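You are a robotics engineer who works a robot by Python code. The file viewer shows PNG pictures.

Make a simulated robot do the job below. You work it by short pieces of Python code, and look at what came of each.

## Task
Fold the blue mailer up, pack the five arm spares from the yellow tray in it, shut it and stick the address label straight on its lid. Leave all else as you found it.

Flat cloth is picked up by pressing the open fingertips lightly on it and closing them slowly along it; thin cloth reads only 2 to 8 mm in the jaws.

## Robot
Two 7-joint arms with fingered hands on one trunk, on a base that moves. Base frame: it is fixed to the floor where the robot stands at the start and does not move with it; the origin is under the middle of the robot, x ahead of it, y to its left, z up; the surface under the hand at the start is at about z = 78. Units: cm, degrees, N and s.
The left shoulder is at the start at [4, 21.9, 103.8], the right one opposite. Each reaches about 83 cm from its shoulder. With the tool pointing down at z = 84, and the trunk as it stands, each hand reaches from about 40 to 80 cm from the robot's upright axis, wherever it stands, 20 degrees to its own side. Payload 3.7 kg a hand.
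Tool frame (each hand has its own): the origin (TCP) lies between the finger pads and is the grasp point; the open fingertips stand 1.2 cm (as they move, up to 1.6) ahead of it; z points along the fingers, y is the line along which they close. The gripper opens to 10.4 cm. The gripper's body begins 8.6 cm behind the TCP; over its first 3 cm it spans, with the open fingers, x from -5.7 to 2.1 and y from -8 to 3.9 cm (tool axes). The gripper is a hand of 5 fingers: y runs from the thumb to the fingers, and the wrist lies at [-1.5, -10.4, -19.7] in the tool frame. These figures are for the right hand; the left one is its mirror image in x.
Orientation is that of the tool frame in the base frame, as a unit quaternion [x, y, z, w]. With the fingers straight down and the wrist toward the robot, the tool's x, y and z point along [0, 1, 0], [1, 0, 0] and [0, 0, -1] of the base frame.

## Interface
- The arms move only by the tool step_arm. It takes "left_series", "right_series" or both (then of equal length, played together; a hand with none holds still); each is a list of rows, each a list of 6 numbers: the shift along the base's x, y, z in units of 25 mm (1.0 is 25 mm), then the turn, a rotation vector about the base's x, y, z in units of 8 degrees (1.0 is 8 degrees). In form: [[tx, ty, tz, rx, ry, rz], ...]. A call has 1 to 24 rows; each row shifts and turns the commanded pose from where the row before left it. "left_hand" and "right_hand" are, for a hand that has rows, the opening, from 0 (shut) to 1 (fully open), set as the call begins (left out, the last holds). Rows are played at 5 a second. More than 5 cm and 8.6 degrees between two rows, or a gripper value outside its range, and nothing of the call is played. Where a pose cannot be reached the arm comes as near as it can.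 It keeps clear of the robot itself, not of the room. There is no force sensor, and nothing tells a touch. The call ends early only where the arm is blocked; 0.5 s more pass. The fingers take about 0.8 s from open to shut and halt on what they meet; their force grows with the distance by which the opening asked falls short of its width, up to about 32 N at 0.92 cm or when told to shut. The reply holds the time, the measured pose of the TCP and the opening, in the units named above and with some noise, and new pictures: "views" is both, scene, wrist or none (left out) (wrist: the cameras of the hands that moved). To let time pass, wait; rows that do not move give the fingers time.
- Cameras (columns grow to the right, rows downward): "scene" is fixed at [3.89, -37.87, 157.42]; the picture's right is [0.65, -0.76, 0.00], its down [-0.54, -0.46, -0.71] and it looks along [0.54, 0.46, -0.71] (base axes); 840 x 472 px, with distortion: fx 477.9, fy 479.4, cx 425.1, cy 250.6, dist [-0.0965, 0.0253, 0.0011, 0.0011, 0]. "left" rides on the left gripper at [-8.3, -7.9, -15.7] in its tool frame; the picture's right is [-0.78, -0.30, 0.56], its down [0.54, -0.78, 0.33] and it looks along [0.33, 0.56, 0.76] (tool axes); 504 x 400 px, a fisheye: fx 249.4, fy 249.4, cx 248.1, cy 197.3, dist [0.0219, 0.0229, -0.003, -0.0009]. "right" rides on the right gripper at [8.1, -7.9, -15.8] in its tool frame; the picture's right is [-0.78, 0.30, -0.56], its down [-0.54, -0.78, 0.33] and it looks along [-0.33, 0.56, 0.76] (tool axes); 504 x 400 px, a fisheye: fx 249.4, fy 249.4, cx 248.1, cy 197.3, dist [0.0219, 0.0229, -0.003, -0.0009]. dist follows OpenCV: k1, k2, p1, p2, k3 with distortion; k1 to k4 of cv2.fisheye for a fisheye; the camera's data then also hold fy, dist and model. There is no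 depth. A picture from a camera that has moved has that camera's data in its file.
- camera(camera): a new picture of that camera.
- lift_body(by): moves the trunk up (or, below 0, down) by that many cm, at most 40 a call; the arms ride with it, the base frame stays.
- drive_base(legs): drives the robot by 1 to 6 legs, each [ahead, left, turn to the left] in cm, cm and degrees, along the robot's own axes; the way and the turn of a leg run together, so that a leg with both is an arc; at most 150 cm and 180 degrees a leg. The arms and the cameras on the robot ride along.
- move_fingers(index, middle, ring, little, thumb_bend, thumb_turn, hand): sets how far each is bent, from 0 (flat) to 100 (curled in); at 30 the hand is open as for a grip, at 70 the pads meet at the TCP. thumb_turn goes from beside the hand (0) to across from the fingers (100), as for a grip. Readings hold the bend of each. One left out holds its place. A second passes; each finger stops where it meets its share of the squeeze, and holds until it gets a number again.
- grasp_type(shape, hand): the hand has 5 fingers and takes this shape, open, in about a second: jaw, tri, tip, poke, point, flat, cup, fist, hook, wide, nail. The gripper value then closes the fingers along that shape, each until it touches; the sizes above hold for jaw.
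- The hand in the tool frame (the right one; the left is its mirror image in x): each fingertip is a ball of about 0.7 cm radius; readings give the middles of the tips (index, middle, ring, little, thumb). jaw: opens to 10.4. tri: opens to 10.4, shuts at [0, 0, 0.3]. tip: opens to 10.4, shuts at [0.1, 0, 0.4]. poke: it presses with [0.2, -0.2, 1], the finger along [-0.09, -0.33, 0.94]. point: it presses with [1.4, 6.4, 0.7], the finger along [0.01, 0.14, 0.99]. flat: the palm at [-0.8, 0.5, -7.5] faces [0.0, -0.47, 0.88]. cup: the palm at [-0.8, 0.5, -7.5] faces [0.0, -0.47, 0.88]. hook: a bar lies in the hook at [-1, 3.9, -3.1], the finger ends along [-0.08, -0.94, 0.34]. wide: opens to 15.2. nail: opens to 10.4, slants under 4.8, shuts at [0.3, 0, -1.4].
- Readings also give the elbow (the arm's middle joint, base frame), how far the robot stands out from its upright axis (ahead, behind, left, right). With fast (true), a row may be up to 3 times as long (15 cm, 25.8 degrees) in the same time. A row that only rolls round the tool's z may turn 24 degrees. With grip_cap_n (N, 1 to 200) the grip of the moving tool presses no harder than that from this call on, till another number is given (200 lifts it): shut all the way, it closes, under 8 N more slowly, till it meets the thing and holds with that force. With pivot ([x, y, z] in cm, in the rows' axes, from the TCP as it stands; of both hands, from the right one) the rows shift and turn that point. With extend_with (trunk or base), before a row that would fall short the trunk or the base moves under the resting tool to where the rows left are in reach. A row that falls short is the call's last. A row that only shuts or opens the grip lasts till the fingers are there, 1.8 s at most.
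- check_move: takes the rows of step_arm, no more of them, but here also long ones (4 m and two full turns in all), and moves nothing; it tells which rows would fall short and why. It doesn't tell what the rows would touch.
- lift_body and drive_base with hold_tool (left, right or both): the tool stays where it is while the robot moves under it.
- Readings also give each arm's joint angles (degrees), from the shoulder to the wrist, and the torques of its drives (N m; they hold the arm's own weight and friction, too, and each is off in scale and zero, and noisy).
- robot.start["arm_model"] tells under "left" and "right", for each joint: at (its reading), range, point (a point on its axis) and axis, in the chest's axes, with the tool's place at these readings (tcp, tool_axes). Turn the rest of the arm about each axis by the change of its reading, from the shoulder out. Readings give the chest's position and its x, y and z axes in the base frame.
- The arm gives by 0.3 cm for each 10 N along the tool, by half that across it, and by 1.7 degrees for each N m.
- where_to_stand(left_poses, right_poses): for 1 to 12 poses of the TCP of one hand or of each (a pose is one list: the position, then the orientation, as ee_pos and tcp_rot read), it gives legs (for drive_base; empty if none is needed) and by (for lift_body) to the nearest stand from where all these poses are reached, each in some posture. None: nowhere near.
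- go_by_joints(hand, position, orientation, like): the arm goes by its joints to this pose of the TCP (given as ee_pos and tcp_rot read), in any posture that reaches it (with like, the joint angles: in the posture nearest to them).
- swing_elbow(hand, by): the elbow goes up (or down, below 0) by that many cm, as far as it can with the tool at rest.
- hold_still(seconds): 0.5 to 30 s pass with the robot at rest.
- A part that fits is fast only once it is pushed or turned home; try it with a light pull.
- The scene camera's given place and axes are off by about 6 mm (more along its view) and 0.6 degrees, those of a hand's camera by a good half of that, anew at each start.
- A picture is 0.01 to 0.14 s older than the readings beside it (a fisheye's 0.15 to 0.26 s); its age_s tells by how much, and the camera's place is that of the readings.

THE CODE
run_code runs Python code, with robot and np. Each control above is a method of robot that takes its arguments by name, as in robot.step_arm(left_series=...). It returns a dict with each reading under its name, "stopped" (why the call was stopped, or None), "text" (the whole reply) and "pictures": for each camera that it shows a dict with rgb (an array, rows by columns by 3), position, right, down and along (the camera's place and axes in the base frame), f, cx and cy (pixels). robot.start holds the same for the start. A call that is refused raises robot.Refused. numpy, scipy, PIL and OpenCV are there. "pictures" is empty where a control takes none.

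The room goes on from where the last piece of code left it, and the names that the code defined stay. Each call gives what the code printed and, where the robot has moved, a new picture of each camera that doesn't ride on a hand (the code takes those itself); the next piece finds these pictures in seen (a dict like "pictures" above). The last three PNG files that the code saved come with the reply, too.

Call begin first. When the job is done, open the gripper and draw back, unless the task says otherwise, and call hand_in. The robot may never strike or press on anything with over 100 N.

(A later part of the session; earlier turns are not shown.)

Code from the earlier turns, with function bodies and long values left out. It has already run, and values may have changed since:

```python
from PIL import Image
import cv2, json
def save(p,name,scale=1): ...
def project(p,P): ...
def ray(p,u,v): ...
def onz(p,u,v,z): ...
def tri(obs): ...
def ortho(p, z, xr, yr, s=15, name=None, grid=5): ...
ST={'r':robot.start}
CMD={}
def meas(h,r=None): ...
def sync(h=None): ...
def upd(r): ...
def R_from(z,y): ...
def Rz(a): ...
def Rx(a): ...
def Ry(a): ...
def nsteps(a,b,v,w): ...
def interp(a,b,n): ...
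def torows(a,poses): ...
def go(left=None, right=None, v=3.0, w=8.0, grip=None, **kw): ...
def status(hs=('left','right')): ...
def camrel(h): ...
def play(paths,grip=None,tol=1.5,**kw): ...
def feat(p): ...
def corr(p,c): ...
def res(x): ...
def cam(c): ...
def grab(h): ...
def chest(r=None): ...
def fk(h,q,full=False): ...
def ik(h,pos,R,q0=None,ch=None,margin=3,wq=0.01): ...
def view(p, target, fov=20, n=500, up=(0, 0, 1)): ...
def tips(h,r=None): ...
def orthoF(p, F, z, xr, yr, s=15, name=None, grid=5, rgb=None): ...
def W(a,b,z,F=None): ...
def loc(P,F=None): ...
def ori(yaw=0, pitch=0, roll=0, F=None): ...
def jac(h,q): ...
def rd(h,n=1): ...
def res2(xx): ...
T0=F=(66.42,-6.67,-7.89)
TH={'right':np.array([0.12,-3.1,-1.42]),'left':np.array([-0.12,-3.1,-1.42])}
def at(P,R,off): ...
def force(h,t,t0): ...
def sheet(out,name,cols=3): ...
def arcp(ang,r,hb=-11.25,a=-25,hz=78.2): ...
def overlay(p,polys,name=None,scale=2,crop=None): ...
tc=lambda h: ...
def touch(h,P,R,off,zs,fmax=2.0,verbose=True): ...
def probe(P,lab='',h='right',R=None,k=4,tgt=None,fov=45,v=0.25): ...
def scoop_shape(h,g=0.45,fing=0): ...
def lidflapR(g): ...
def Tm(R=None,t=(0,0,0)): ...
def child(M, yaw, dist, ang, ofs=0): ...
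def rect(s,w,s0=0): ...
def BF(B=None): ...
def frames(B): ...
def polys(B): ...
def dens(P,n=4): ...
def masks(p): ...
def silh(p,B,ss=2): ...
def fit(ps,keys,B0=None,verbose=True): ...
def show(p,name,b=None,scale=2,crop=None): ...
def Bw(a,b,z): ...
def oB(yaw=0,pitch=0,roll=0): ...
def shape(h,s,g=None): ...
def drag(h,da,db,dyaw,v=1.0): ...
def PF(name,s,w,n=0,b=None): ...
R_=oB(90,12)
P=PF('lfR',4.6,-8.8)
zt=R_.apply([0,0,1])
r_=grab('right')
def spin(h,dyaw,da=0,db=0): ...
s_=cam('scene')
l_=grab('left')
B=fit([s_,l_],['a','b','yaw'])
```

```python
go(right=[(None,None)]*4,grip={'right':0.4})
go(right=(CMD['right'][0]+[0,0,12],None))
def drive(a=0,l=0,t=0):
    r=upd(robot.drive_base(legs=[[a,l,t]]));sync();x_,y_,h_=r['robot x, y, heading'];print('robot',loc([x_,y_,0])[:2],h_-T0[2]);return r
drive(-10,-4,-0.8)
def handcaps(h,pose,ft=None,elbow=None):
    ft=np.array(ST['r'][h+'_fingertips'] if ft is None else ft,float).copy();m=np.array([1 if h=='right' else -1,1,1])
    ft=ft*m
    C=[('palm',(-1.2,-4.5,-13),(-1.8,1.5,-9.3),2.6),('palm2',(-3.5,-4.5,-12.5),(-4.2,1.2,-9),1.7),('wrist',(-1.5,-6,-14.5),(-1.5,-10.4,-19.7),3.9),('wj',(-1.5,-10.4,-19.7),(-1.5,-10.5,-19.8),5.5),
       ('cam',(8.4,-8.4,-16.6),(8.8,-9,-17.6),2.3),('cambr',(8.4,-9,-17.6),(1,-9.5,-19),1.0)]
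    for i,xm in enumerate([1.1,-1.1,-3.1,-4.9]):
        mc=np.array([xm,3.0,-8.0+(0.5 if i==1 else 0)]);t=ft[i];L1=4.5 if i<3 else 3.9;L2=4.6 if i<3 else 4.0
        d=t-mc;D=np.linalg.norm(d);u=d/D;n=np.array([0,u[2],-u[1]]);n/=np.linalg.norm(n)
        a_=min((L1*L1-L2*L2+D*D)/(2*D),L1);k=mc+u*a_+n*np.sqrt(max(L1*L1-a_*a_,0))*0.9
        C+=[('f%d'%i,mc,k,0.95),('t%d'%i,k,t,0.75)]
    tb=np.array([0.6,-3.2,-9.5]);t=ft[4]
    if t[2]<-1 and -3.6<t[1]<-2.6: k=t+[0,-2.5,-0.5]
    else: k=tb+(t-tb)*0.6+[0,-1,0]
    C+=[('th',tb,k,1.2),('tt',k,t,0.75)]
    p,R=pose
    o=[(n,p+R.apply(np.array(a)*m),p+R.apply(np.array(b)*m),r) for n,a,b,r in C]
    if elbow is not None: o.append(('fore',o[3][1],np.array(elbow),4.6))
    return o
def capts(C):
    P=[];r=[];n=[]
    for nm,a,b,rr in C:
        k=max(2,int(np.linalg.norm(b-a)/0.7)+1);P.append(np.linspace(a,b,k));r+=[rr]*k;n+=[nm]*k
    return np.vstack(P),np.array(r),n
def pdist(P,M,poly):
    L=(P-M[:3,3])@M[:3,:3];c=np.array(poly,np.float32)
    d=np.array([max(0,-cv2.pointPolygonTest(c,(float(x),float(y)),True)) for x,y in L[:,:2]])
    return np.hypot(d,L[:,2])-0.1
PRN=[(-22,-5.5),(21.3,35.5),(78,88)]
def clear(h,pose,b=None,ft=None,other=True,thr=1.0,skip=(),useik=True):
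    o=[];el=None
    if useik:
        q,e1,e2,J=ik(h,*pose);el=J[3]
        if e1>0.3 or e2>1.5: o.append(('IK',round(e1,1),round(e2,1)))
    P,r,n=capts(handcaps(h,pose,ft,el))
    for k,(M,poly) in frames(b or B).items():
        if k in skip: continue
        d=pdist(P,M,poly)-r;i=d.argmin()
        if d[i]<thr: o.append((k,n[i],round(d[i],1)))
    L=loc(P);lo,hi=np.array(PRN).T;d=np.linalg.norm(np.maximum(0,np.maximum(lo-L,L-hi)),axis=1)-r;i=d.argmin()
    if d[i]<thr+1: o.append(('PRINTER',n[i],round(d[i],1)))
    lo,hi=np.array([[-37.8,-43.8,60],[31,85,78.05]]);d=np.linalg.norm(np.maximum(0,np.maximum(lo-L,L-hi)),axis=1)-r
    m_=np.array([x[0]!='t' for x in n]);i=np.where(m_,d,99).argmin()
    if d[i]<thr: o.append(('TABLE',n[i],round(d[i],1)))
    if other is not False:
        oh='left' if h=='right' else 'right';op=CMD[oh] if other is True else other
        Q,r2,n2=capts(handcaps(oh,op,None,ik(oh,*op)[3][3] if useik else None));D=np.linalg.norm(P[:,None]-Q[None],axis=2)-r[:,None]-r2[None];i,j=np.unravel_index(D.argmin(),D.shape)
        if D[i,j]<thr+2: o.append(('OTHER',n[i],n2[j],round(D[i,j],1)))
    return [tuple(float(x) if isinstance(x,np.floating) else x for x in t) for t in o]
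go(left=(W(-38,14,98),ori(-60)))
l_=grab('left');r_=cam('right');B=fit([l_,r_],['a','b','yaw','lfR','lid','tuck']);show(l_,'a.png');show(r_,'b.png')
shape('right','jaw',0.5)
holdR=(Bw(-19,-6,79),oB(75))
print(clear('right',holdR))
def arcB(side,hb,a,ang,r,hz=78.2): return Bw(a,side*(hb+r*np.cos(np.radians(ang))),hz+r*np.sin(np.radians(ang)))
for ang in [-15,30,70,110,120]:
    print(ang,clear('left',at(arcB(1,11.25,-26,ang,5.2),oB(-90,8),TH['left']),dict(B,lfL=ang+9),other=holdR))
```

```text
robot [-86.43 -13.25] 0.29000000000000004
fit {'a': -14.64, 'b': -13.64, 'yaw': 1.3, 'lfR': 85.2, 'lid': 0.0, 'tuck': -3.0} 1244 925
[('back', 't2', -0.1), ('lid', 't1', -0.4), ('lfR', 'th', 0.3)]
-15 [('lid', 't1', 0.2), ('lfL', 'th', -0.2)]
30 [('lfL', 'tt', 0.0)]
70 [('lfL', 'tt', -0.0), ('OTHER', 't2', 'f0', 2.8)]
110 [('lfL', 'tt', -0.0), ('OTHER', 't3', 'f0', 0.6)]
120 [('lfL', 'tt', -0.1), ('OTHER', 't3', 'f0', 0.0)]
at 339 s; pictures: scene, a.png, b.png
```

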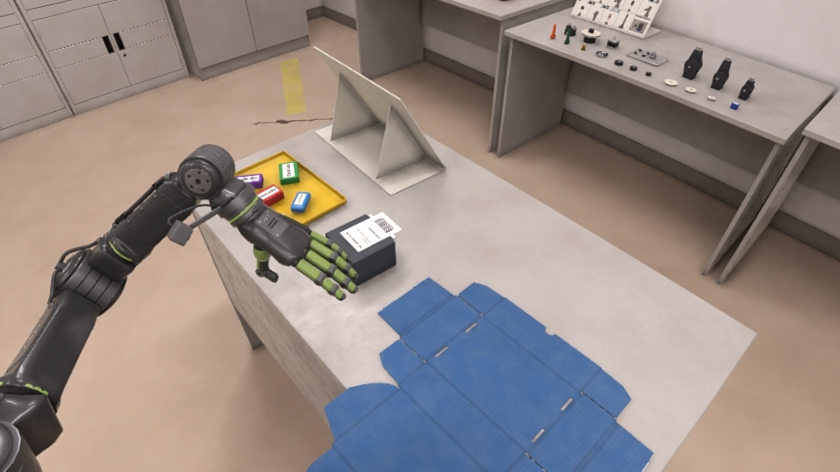

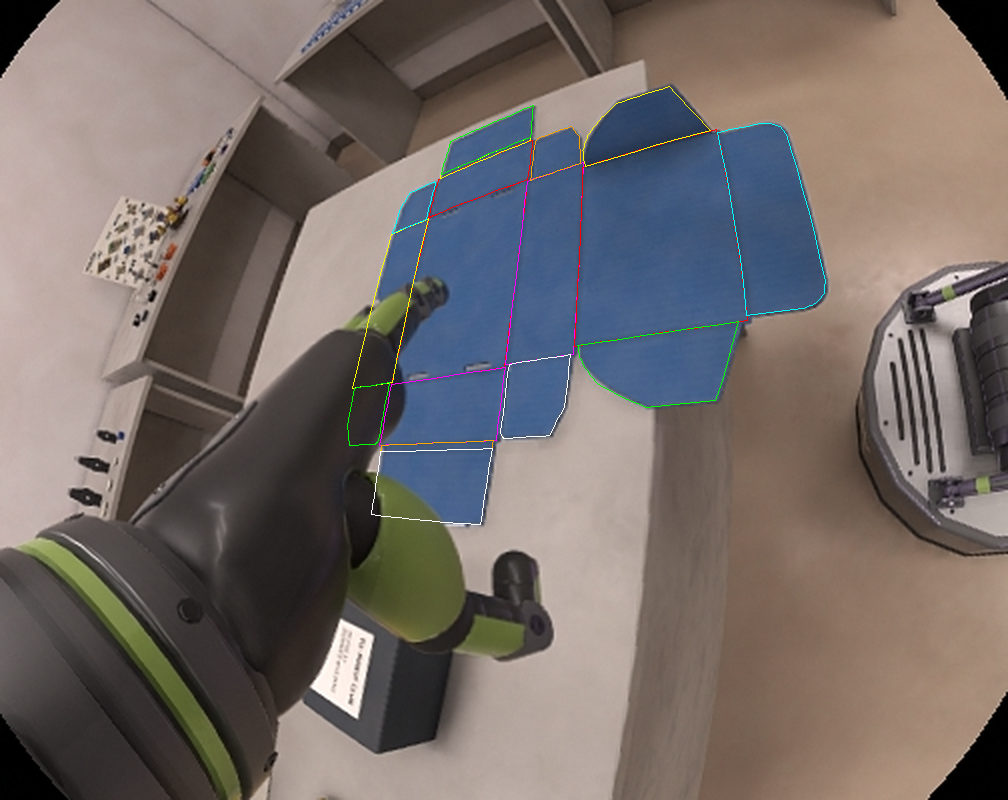

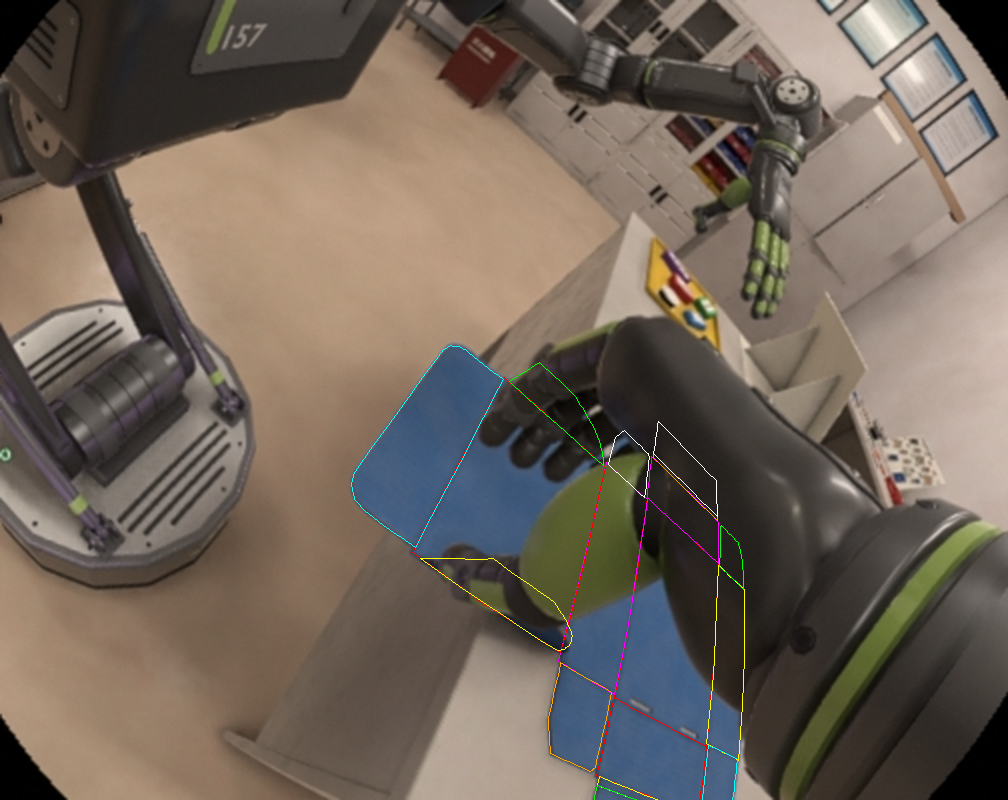

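```python
B.update(lfR=76,tuck=-1)
def fingers(h,v,wait=1.5):
    upd(robot.move_fingers(index=v,middle=v,ring=v,little=v,hand=h));r=upd(robot.hold_still(seconds=wait));print(h,r[h+'_bend'],r[h+'_fingertips'])
fingers('left',98,2.5)
holdR=(Bw(-19.5,-4.5,78.7),oB(80))
print(clear('right',holdR))
for ang in [-15,30,70,110,120]:
    print(ang,clear('left',at(arcB(1,11.25,-26,ang,5.2),oB(-90,15),TH['left']),dict(B,lfL=ang+9),other=holdR))
```

```text
left [89.0, 93.0, 95.0, 91.0, 39.0, 100.0] [[-0.34, -1.72, -3.57], [0.87, -1.69, -4.43], [2.41, -1.65, -5.33], [3.29, -1.83, -5.13], [-0.11, -3.13, -1.36]]
[('back', 't2', 0.2), ('lid', 't1', -0.7)]
-15 [('lid', 'f1', 0.9), ('lfL', 'th', -0.1)]
30 [('lfL', 'tt', 0.0)]
70 [('lfL', 'tt', -0.0)]
110 [('lfL', 'tt', -0.1)]
120 [('lfL', 'tt', -0.1)]
at 343 s; pictures: scene
```

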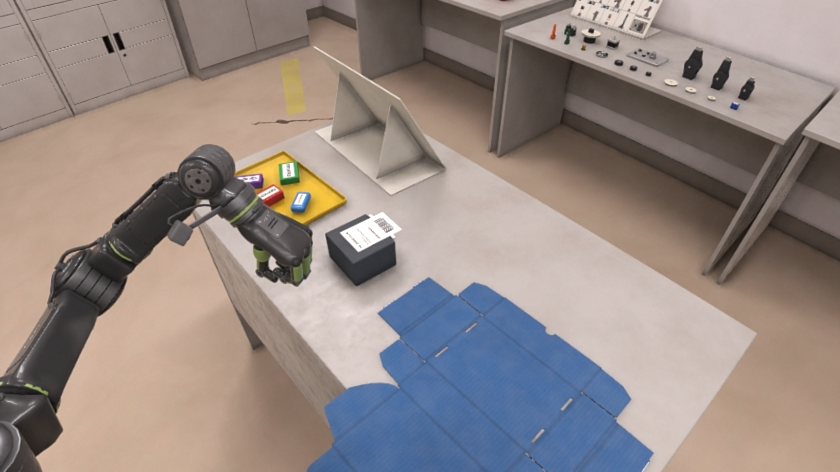

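```python
r=upd(robot.hold_still(seconds=2));print(r['left_bend'],r['left_fingertips'])
go(right=[(holdR[0]+[0,0,14],holdR[1]),(holdR[0]+[0,0,1.5],None)],v=2.5);go(right=holdR,v=0.7)
Rl=oB(-90,15);off=TH['left']
go(left=[at(Bw(-26.2,20.5,84),Rl,off),at(Bw(-26.2,20.2,77.0),Rl,off)],v=2)
go(left=[at(Bw(-26.2,16.6,77.0),Rl,off)],v=1)
out=[view(grab('left'),tips('left')[4],70)]
go(left=[at(arcB(1,11.25,-26,g,5.3),Rl,off) for g in (0,10,20,30,40)],v=1)
out.append(view(grab('left'),tips('left')[4],70));out.append(view(cam('right'),tips('left')[4],40))
sheet(out,'a.png');status()
```

```text
[98.0, 98.0, 98.0, 98.0, 39.0, 100.0] [[-0.59, -0.81, -5.44], [1.0, -0.81, -5.46], [2.44, -1.15, -6.02], [3.5, -1.13, -6.42], [-0.11, -3.13, -1.36]]
left pos [25.52 -3.21 80.97] err [-0.19  0.12 -0.07] rerr [-0.3 -0.1  0.3] q [51.8, 45.2, -47.8, 99.0, 104.3, -69.7, -50.0] elb [8.03, 31.63, 90.16] w 3.22 bend [98.0, 98.0, 98.0, 98.0, 38.0, 100.0]
right pos [ 30.23 -20.18  79.41] err [0.07 0.22 0.71] rerr [ 0.2 -0.4  0.4] q [70.5, 30.0, -67.7, 83.0, 92.4, -68.3, -35.9] elb [5.56, -48.2, 94.78] w 5.21 bend [50.0, 50.0, 50.0, 50.0, 50.0, 100.0]
at 356 s; pictures: scene, a.png
```

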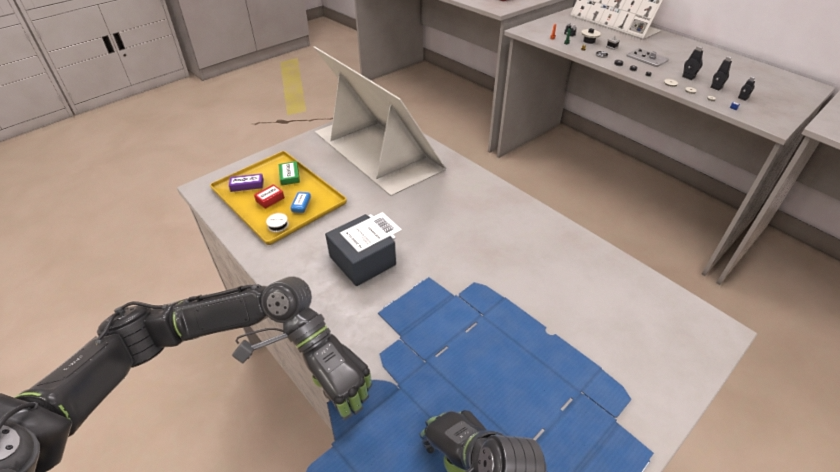

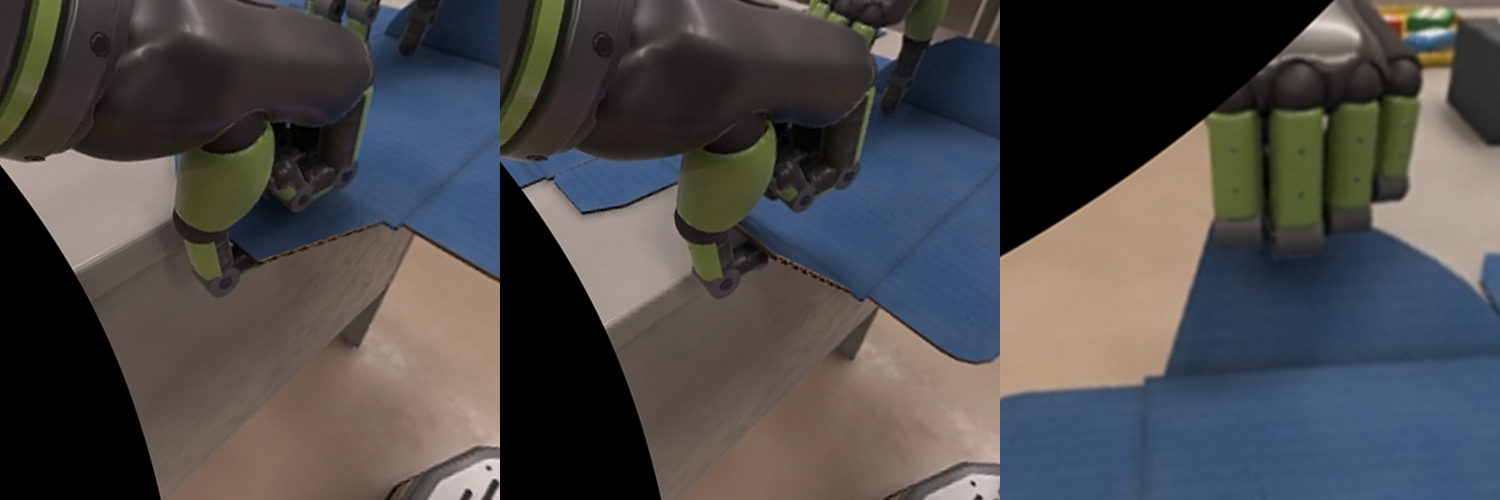

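```python
go(left=[at(arcB(1,11.25,-26,g,5.3),Rl,off) for g in (50,60,70,80,90,100,112)],v=1)
l_=grab('left');im0=show(l_,None,dict(B,lfL=120),3,(130,110,400,380))
go(left=[at(arcB(1,11.25,-26,g,5.3),Rl,off) for g in (90,60)]+[at(Bw(-26,19,85),Rl,off)],v=1.5)
def cand(p,key,vals,name=None,scale=3,crop=None,b=None,panel=None):
    return overlay(p,[polys(dict(b or B,**{key:g}))[panel or key] for g in vals],name,scale,crop)
l_=grab('left');im1=cand(l_,'lfL',(70,80,90,100),None,3,(130,110,400,380))
upd(robot.hold_still(seconds=30))
l_=grab('left');im2=cand(l_,'lfL',(70,80,90,100),None,3,(130,110,400,380))
sheet([np.array(i) for i in (im0,im1,im2)],'a.png',2)
```

```text
at 391 s; pictures: scene, a.png
```

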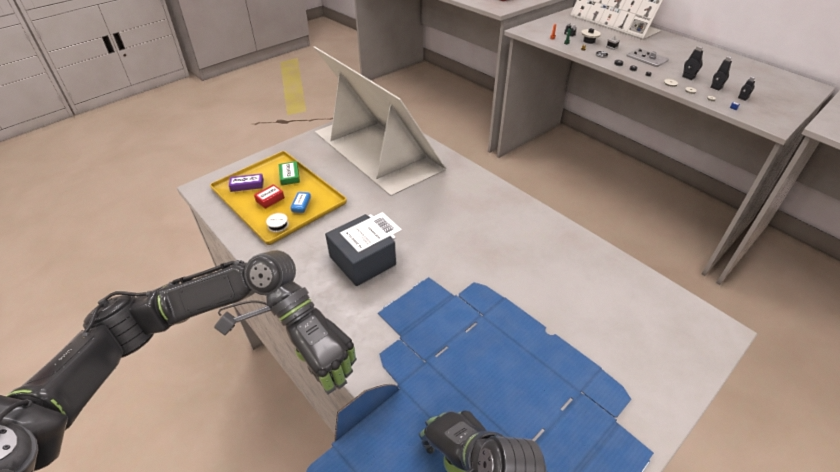

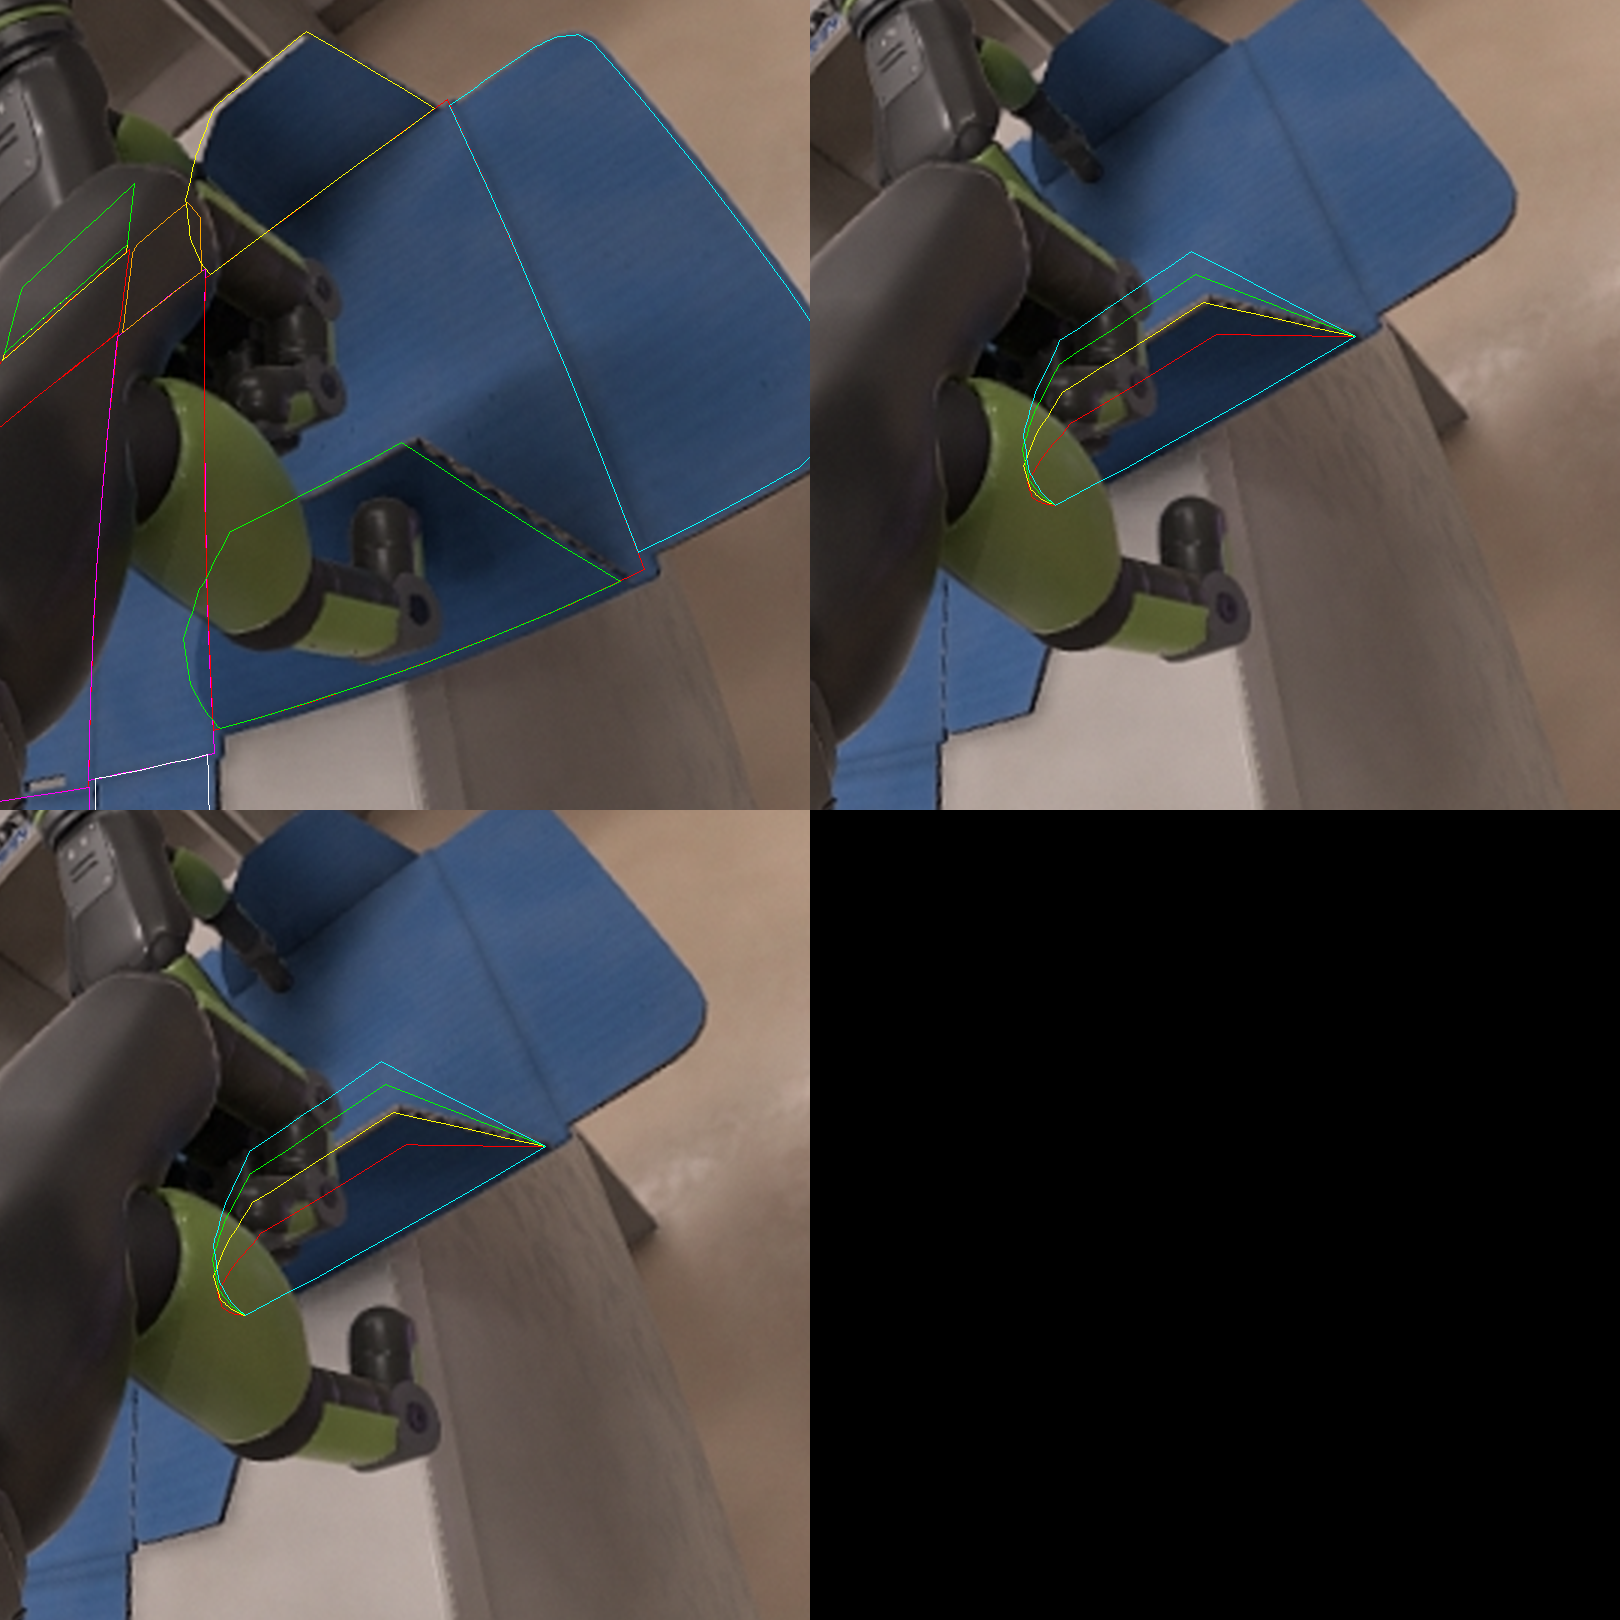

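```python
B['lfL']=80
go(left=at(Bw(-30,21,92),Rl,off))
go(right=(CMD['right'][0]+[0,0,1.8],None),v=1)
holdR=(Bw(-21.3,-4.5,78.55),oB(85))
go(right=[(holdR[0]+[0,0,1.8],holdR[1]),holdR],v=0.7)
Rl=oB(-10,12)
def arcA(sg,ha,b,ang,r,hz=78.2): return Bw(sg*(ha+r*np.cos(np.radians(ang))),b,hz+r*np.sin(np.radians(ang)))
for ang in [-12,30,70,94]:
    print(ang,clear('left',at(arcA(-1,30.7,4,ang,5.6),Rl,off),dict(B,tuck=ang+9)))
go(left=[at(Bw(-40.5,8,90),Rl,off),at(Bw(-40.3,4,84),Rl,off),at(Bw(-40,4,76.8),Rl,off)],v=2.5)
go(left=[at(Bw(-36.4,4,76.8),Rl,off)],v=1)
l_=grab('left');show(l_,'a.png')
```

```text
-12 [('lid', 'f1', 0.9), ('tuck', 'th', -0.1)]
30 [('tuck', 'tt', 0.1)]
70 [('tuck', 'tt', 0.0)]
94 [('tuck', 'tt', 0.0), ('OTHER', 'f0', 'f0', 2.8)]
TEXT: ['left hand out of reach, approached as far as the arm can: row 7 (row 7: joint 4 at its end (1 is at the shoulder); short by 0.5 cm and 3.0 degrees)']
left pos [17.04 -2.71 90.01] err [ 3.05  7.73 13.95] rerr [ -1.2  -0.6 -31.7] q [60.1, 57.1, -48.0, 143.9, 62.1, -72.5, 39.9] elb [6.24, 36.23, 95.84] w 3.12 bend [98.0, 98.0, 98.0, 98.0, 39.0, 100.0]
Traceback (most recent call last):
  File "code33", line 11, in <module>
    go(left=[at(Bw(-40.5,8,90),Rl,off),at(Bw(-40.3,4,84),Rl,off),at(Bw(-40,4,76.8),Rl,off)],v=2.5)
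    ~~^^^^^^^^^^^^^^^^^^^^^^^^^^^^^^^^^^^^^^^^^^^^^^^^^^^^^^^^^^^^^^^^^^^^^^^^^^^^^^^^^^^^^^^^^^^^
  File "code3", line 61, in go
    return play(paths,grip,**kw)
  File "code5", line 19, in play
    raise RuntimeError('move ended early')
RuntimeError: move ended early
at 397 s; pictures: scene
```

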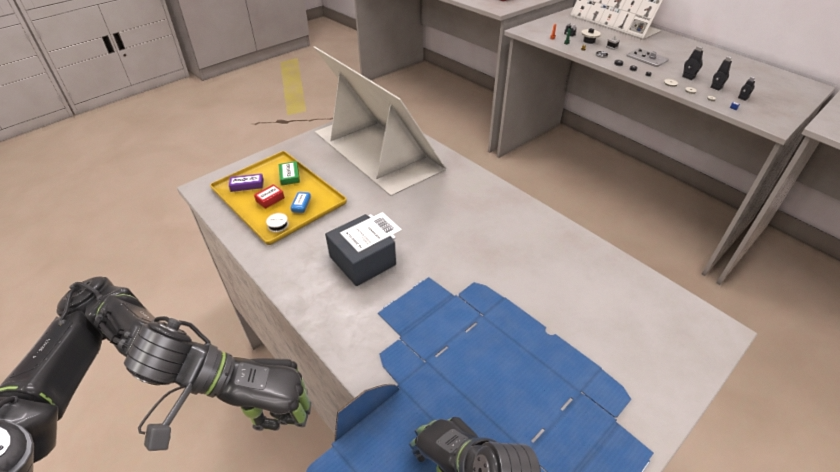

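```python
go(right=(CMD['right'][0]+[0,0,13],None),v=2)
drive(-11,0,0)
go(right=[(holdR[0]+[0,0,13],holdR[1]),(holdR[0]+[0,0,1.8],None)],v=2.5)
l_=grab('left');r_=cam('right');B=fit([l_,r_],['a','b','yaw'])
go(right=holdR,v=0.7)
go(left=[at(Bw(-40.5,8,90),Rl,off),at(Bw(-40.3,4,84),Rl,off),at(Bw(-40,4,76.8),Rl,off)],v=2.5)
go(left=[at(Bw(-36.4,4,76.8),Rl,off)],v=1)
l_=grab('left');show(l_,'a.png');status()
```

```text
robot [-97.13 -13.5 ] 0.4899999999999993
fit {'a': -14.82, 'b': -13.64, 'yaw': 1.3} 1386 1117
left pos [ 17.37 -10.9   76.11] err [-0.02 -0.07  0.05] rerr [ 0.2  0.1 -0.2] q [57.3, 26.4, -74.4, 114.8, 16.9, -85.0, 69.9] elb [1.8, 23.36, 88.52] w 3.12 bend [98.0, 98.0, 98.0, 98.0, 39.0, 100.0]
right pos [ 28.35 -20.17  79.63] err [-0.02  0.03  1.08] rerr [ 0.2 -0.4  0.1] q [76.7, 13.2, -64.9, 43.6, 97.5, -76.3, -62.5] elb [-0.9, -38.49, 97.32] w 5.19 bend [50.0, 50.0, 50.0, 50.0, 50.0, 100.0]
at 410 s; pictures: scene, a.png
```

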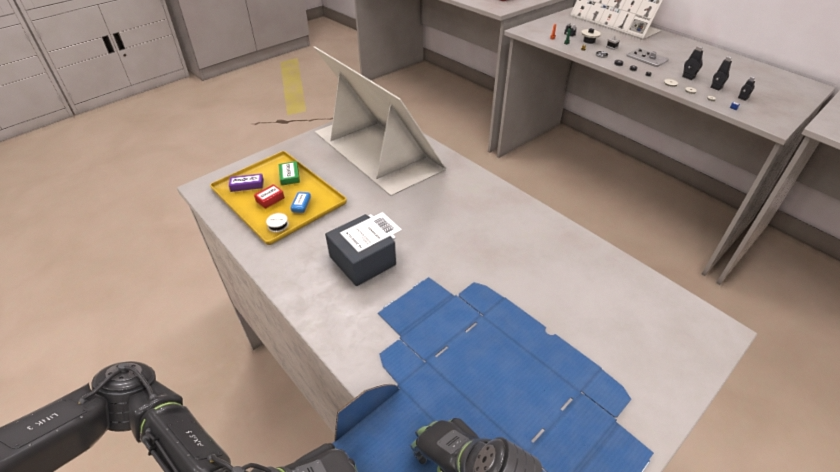

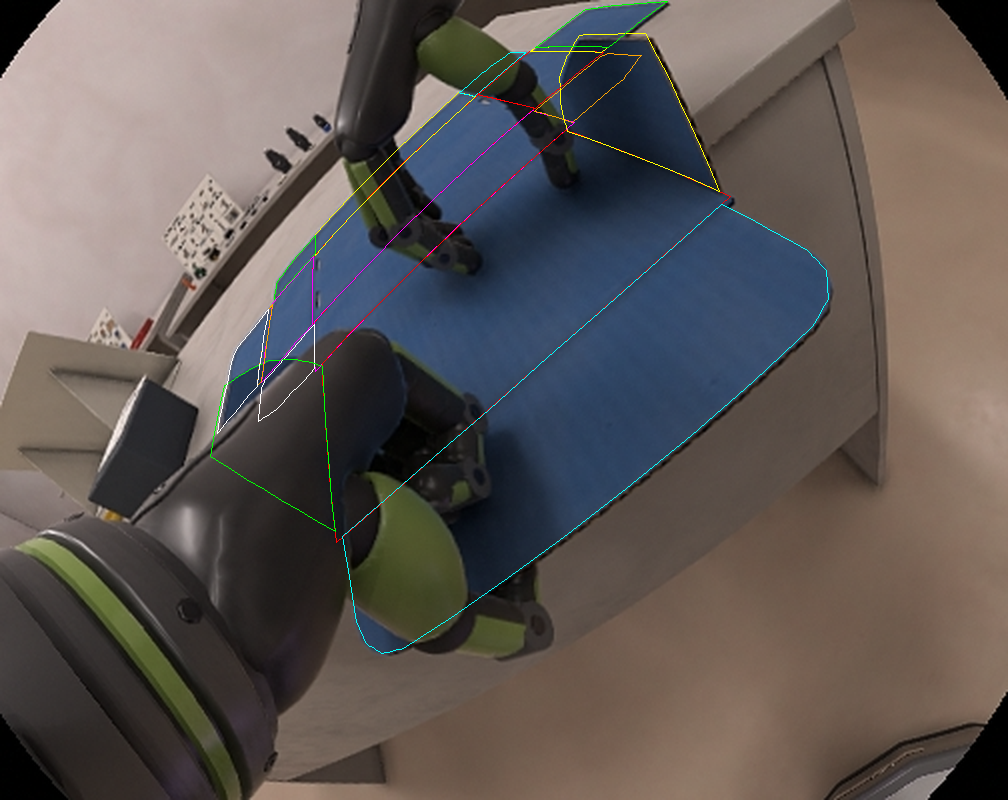

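```python
go(left=[at(arcA(-1,30.7,4,g,5.6),Rl,off) for g in (0,10,20,30,40)],v=1)
l_=grab('left');im0=show(l_,None,dict(B,tuck=48),2)
go(left=[at(arcA(-1,30.7,4,g,5.6),Rl,off) for g in (50,60,70,80,93)],v=1)
l_=grab('left');im1=show(l_,None,dict(B,tuck=100),2)
go(left=[at(arcA(-1,30.7,4,g,5.6),Rl,off) for g in (70,45)]+[at(Bw(-39.5,4,84),Rl,off)],v=1.5)
l_=grab('left');im2=cand(l_,'tuck',(50,60,70,80),None,2)
sheet([np.array(i) for i in (im0,im1,im2)],'a.png',2)
```

```text
at 417 s; pictures: scene
```

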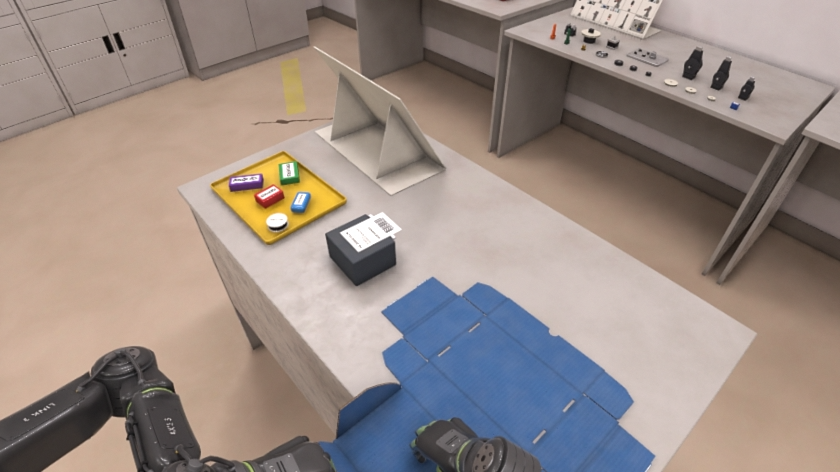

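```python
def sheet(out,name,cols=3,maxw=1500):
    out=[np.array(o) for o in out]
    while len(out)%cols: out.append(out[-1]*0)
    im=Image.fromarray(np.vstack([np.hstack(out[i:i+cols]) for i in range(0,len(out),cols)]))
    k=min(1,maxw/im.width,1300/im.height)
    if k<1: im=im.resize((int(im.width*k),int(im.height*k)),Image.LANCZOS)
    im.save(name)
B['tuck']=66
s_=cam('scene');r_=cam('right');B=fit([s_,l_,r_],['a','b','yaw','tuck'])
sheet([im0,im1,cand(l_,'tuck',(50,60,70,80),None,2),show(r_,None)],'a.png',2)
```

```text
fit {'a': -14.52, 'b': -14.07, 'yaw': 0.32, 'tuck': 63.0} 5219 3839
at 417 s; pictures: a.png
```

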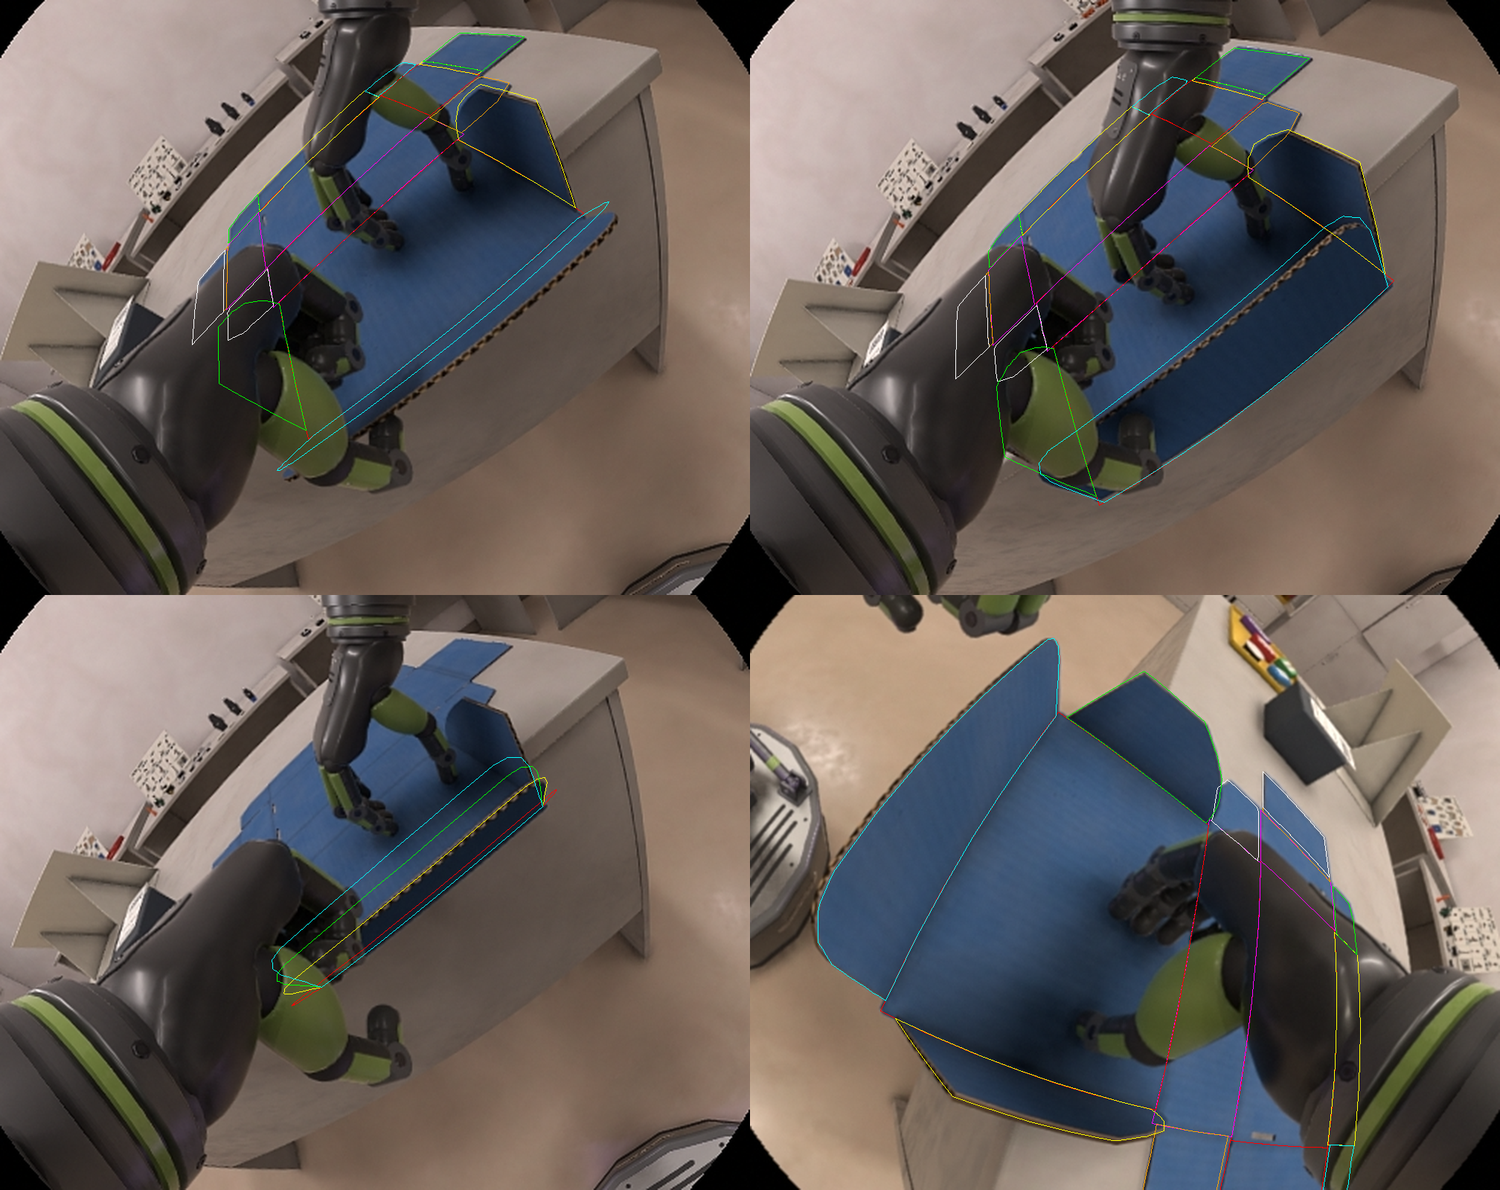

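```python
B['lfR']=78
go(left=at(Bw(-39.5,4,90),Rl,off))
shape('left','poke');r=upd(robot.hold_still(seconds=3));print(r['left_bend'],r['left_fingertips'])
PK={'left':np.array(r['left_fingertips'][0])};PK['right']=PK['left']*[-1,1,1]
Rl=oB(-20,10);off=PK['left']
for ang in [80,45,10,-30]:
    print(ang,clear('left',at(arcA(-1,30.7,3,ang,5.6),Rl,off),dict(B,tuck=ang-9)))
```

```text
[71.0, 93.0, 95.0, 96.0, 100.0, 100.0] [[-0.27, -0.03, 0.3], [0.87, -0.39, -4.69], [2.5, -0.72, -5.48], [3.79, -0.74, -6.15], [-0.61, -0.34, -4.09]]
80 [('tuck', 't0', 0.0)]
45 [('tuck', 't0', 0.0)]
10 [('tuck', 't0', 0.0)]
-30 [('tuck', 't0', 0.0)]
at 422 s; pictures: scene
```

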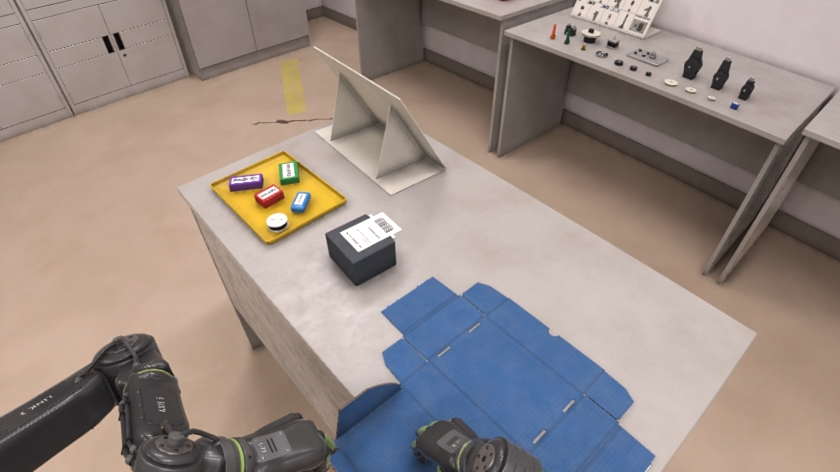

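```python
go(right=(CMD['right'][0]+[0,0,2],None),v=1)
holdR=(Bw(-18,-4,78.6),oB(85));go(right=[(holdR[0]+[0,0,1.8],holdR[1]),holdR],v=1)
def look_tuck():
    go(left=at(Bw(-38,3,90),Rl,off),v=2)
    l_=grab('left');r_=cam('right');return l_,r_
ims=[]
for tgt in [30,-40]:
    a0=B['tuck']+22
    go(left=[at(arcA(-1,30.7,3,a0,5.6)+[0,0,5],Rl,off),at(arcA(-1,30.7,3,a0,5.6),Rl,off)],v=2)
    _,t0,_=rd('left',2)
    for g in np.linspace(a0,tgt+9,6)[1:]:
        go(left=at(arcA(-1,30.7,3,g,5.6),Rl,off),v=0.8);p,t,tp=rd('left',2);f=force('left',t,t0);print(round(g-9),f.round(1),end=' | ')
        if np.linalg.norm(f)>7: break
    r_=cam('right');b=fit([r_],['tuck'],dict(B,tuck=g-9));ims.append(show(r_,None,b))
    go(left=at(arcA(-1,30.7,3,g+40,6),Rl,off),v=1.5)
    l_,r_=look_tuck();B=fit([l_,r_],['tuck'],dict(B,tuck=g+10));ims.append(show(r_,None))
sheet(ims,'a.png',2)
```

```text
67 [-0.2 -0.5 -0.2] | 58 [-1.5  1.1  0.5] | 48 [-0.8  0.5 -1.5] | 39 [-1.9  1.9 -1.5] | 30 [-2.4  1.8 -1.7] | fit {'tuck': 34.5} 1001 961
fit {'tuck': 46.6} 1893 1495
40 [-2.4  0.9  0.1] | 20 [-3.1  1.2 -1.2] | 0 [-2.2  1.3 -1.7] | -20 [-2.9  2.4 -0.1] | -40 [-3.4  3.5 -0.8] | fit {'tuck': -37.6} 1535 1313
fit {'tuck': -10.5} 3335 1729
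at 458 s; pictures: scene, a.png
```

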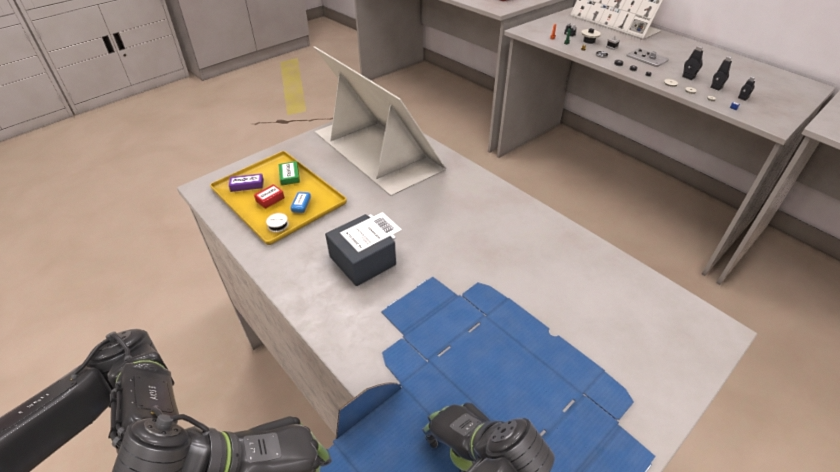

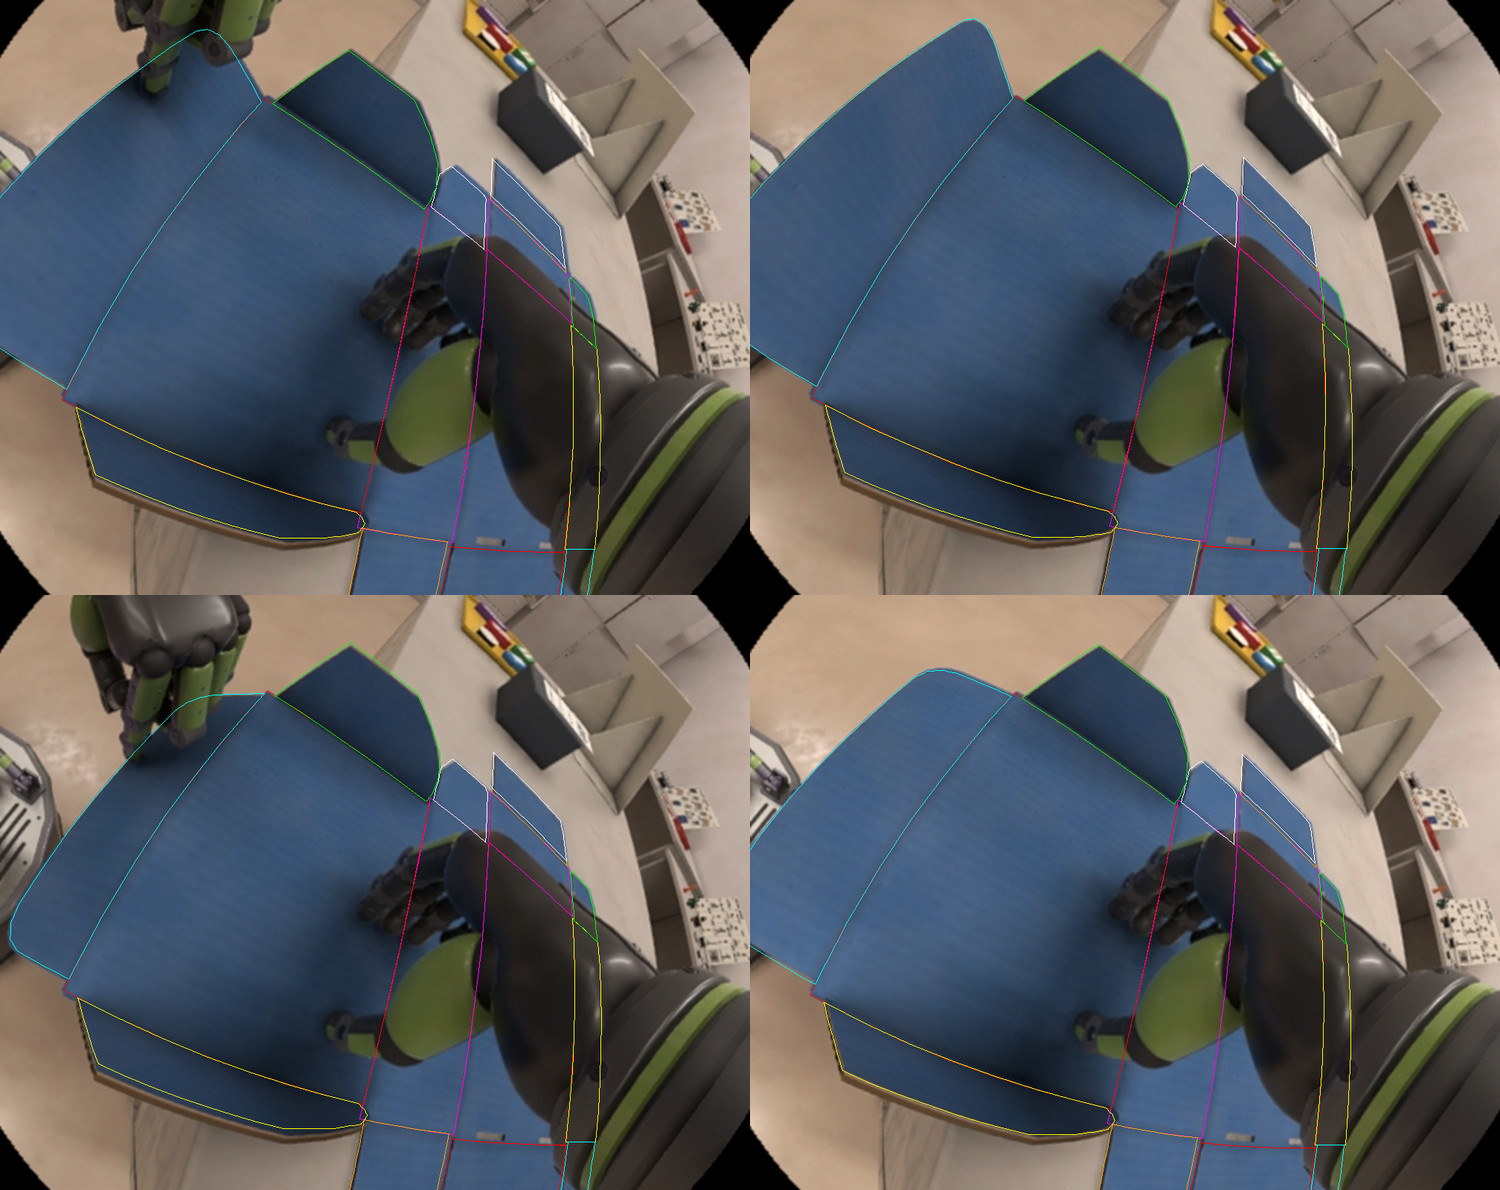

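```python
def thumb_shape(h):
    upd(robot.grasp_type(shape='nail',hand=h))
    go(**{h:[(None,None)]*5},grip={h:0.45})
    upd(robot.move_fingers(index=98,middle=98,ring=98,little=98,hand=h))
    r=upd(robot.hold_still(seconds=5));print(h,r[h+'_bend'],r[h+'_fingertips'])
thumb_shape('left');off=TH['left'];Rl=oB(-10,12)
go(right=(CMD['right'][0]+[0,0,2],None),v=1)
holdR=(Bw(-21.3,-3.5,78.5),oB(85));go(right=[(holdR[0]+[0,0,1.8],holdR[1]),holdR],v=1)
go(left=[at(Bw(-40.3,3,84),Rl,off),at(Bw(-40,3,75.7),Rl,off)],v=2.5)
go(left=[at(Bw(-36.2,3,75.7),Rl,off)]+[at(arcA(-1,30.7,3,g,5.6),Rl,off) for g in (-10,0,10,20,30,40,50,60,70,80,93)],v=1)
l_=grab('left');r_=cam('right');b=fit([l_,r_],['a','b','yaw','tuck'],dict(B,tuck=96));im1=show(r_,None,b)
go(left=[at(arcA(-1,30.7,3,g,5.6),Rl,off) for g in (70,45)]+[at(Bw(-39.5,3,84),Rl,off)],v=1.5)
l_,r_=look_tuck();B=fit([l_,r_],['a','b','yaw','tuck'],dict(B,tuck=60))
sheet([im1,show(r_,None)],'a.png',2)
```

```text
left [98.0, 98.0, 98.0, 98.0, 39.0, 100.0] [[-0.52, -0.92, -5.5], [0.99, -0.9, -5.45], [2.55, -1.19, -5.89], [3.56, -1.05, -6.51], [-0.13, -3.06, -1.47]]
fit {'a': -14.52, 'b': -14.07, 'yaw': 0.32, 'tuck': 104.4} 2615 2502
fit {'a': -14.09, 'b': -14.14, 'yaw': -0.05, 'tuck': 60.0} 3701 2131
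at 481 s; pictures: scene, a.png
```

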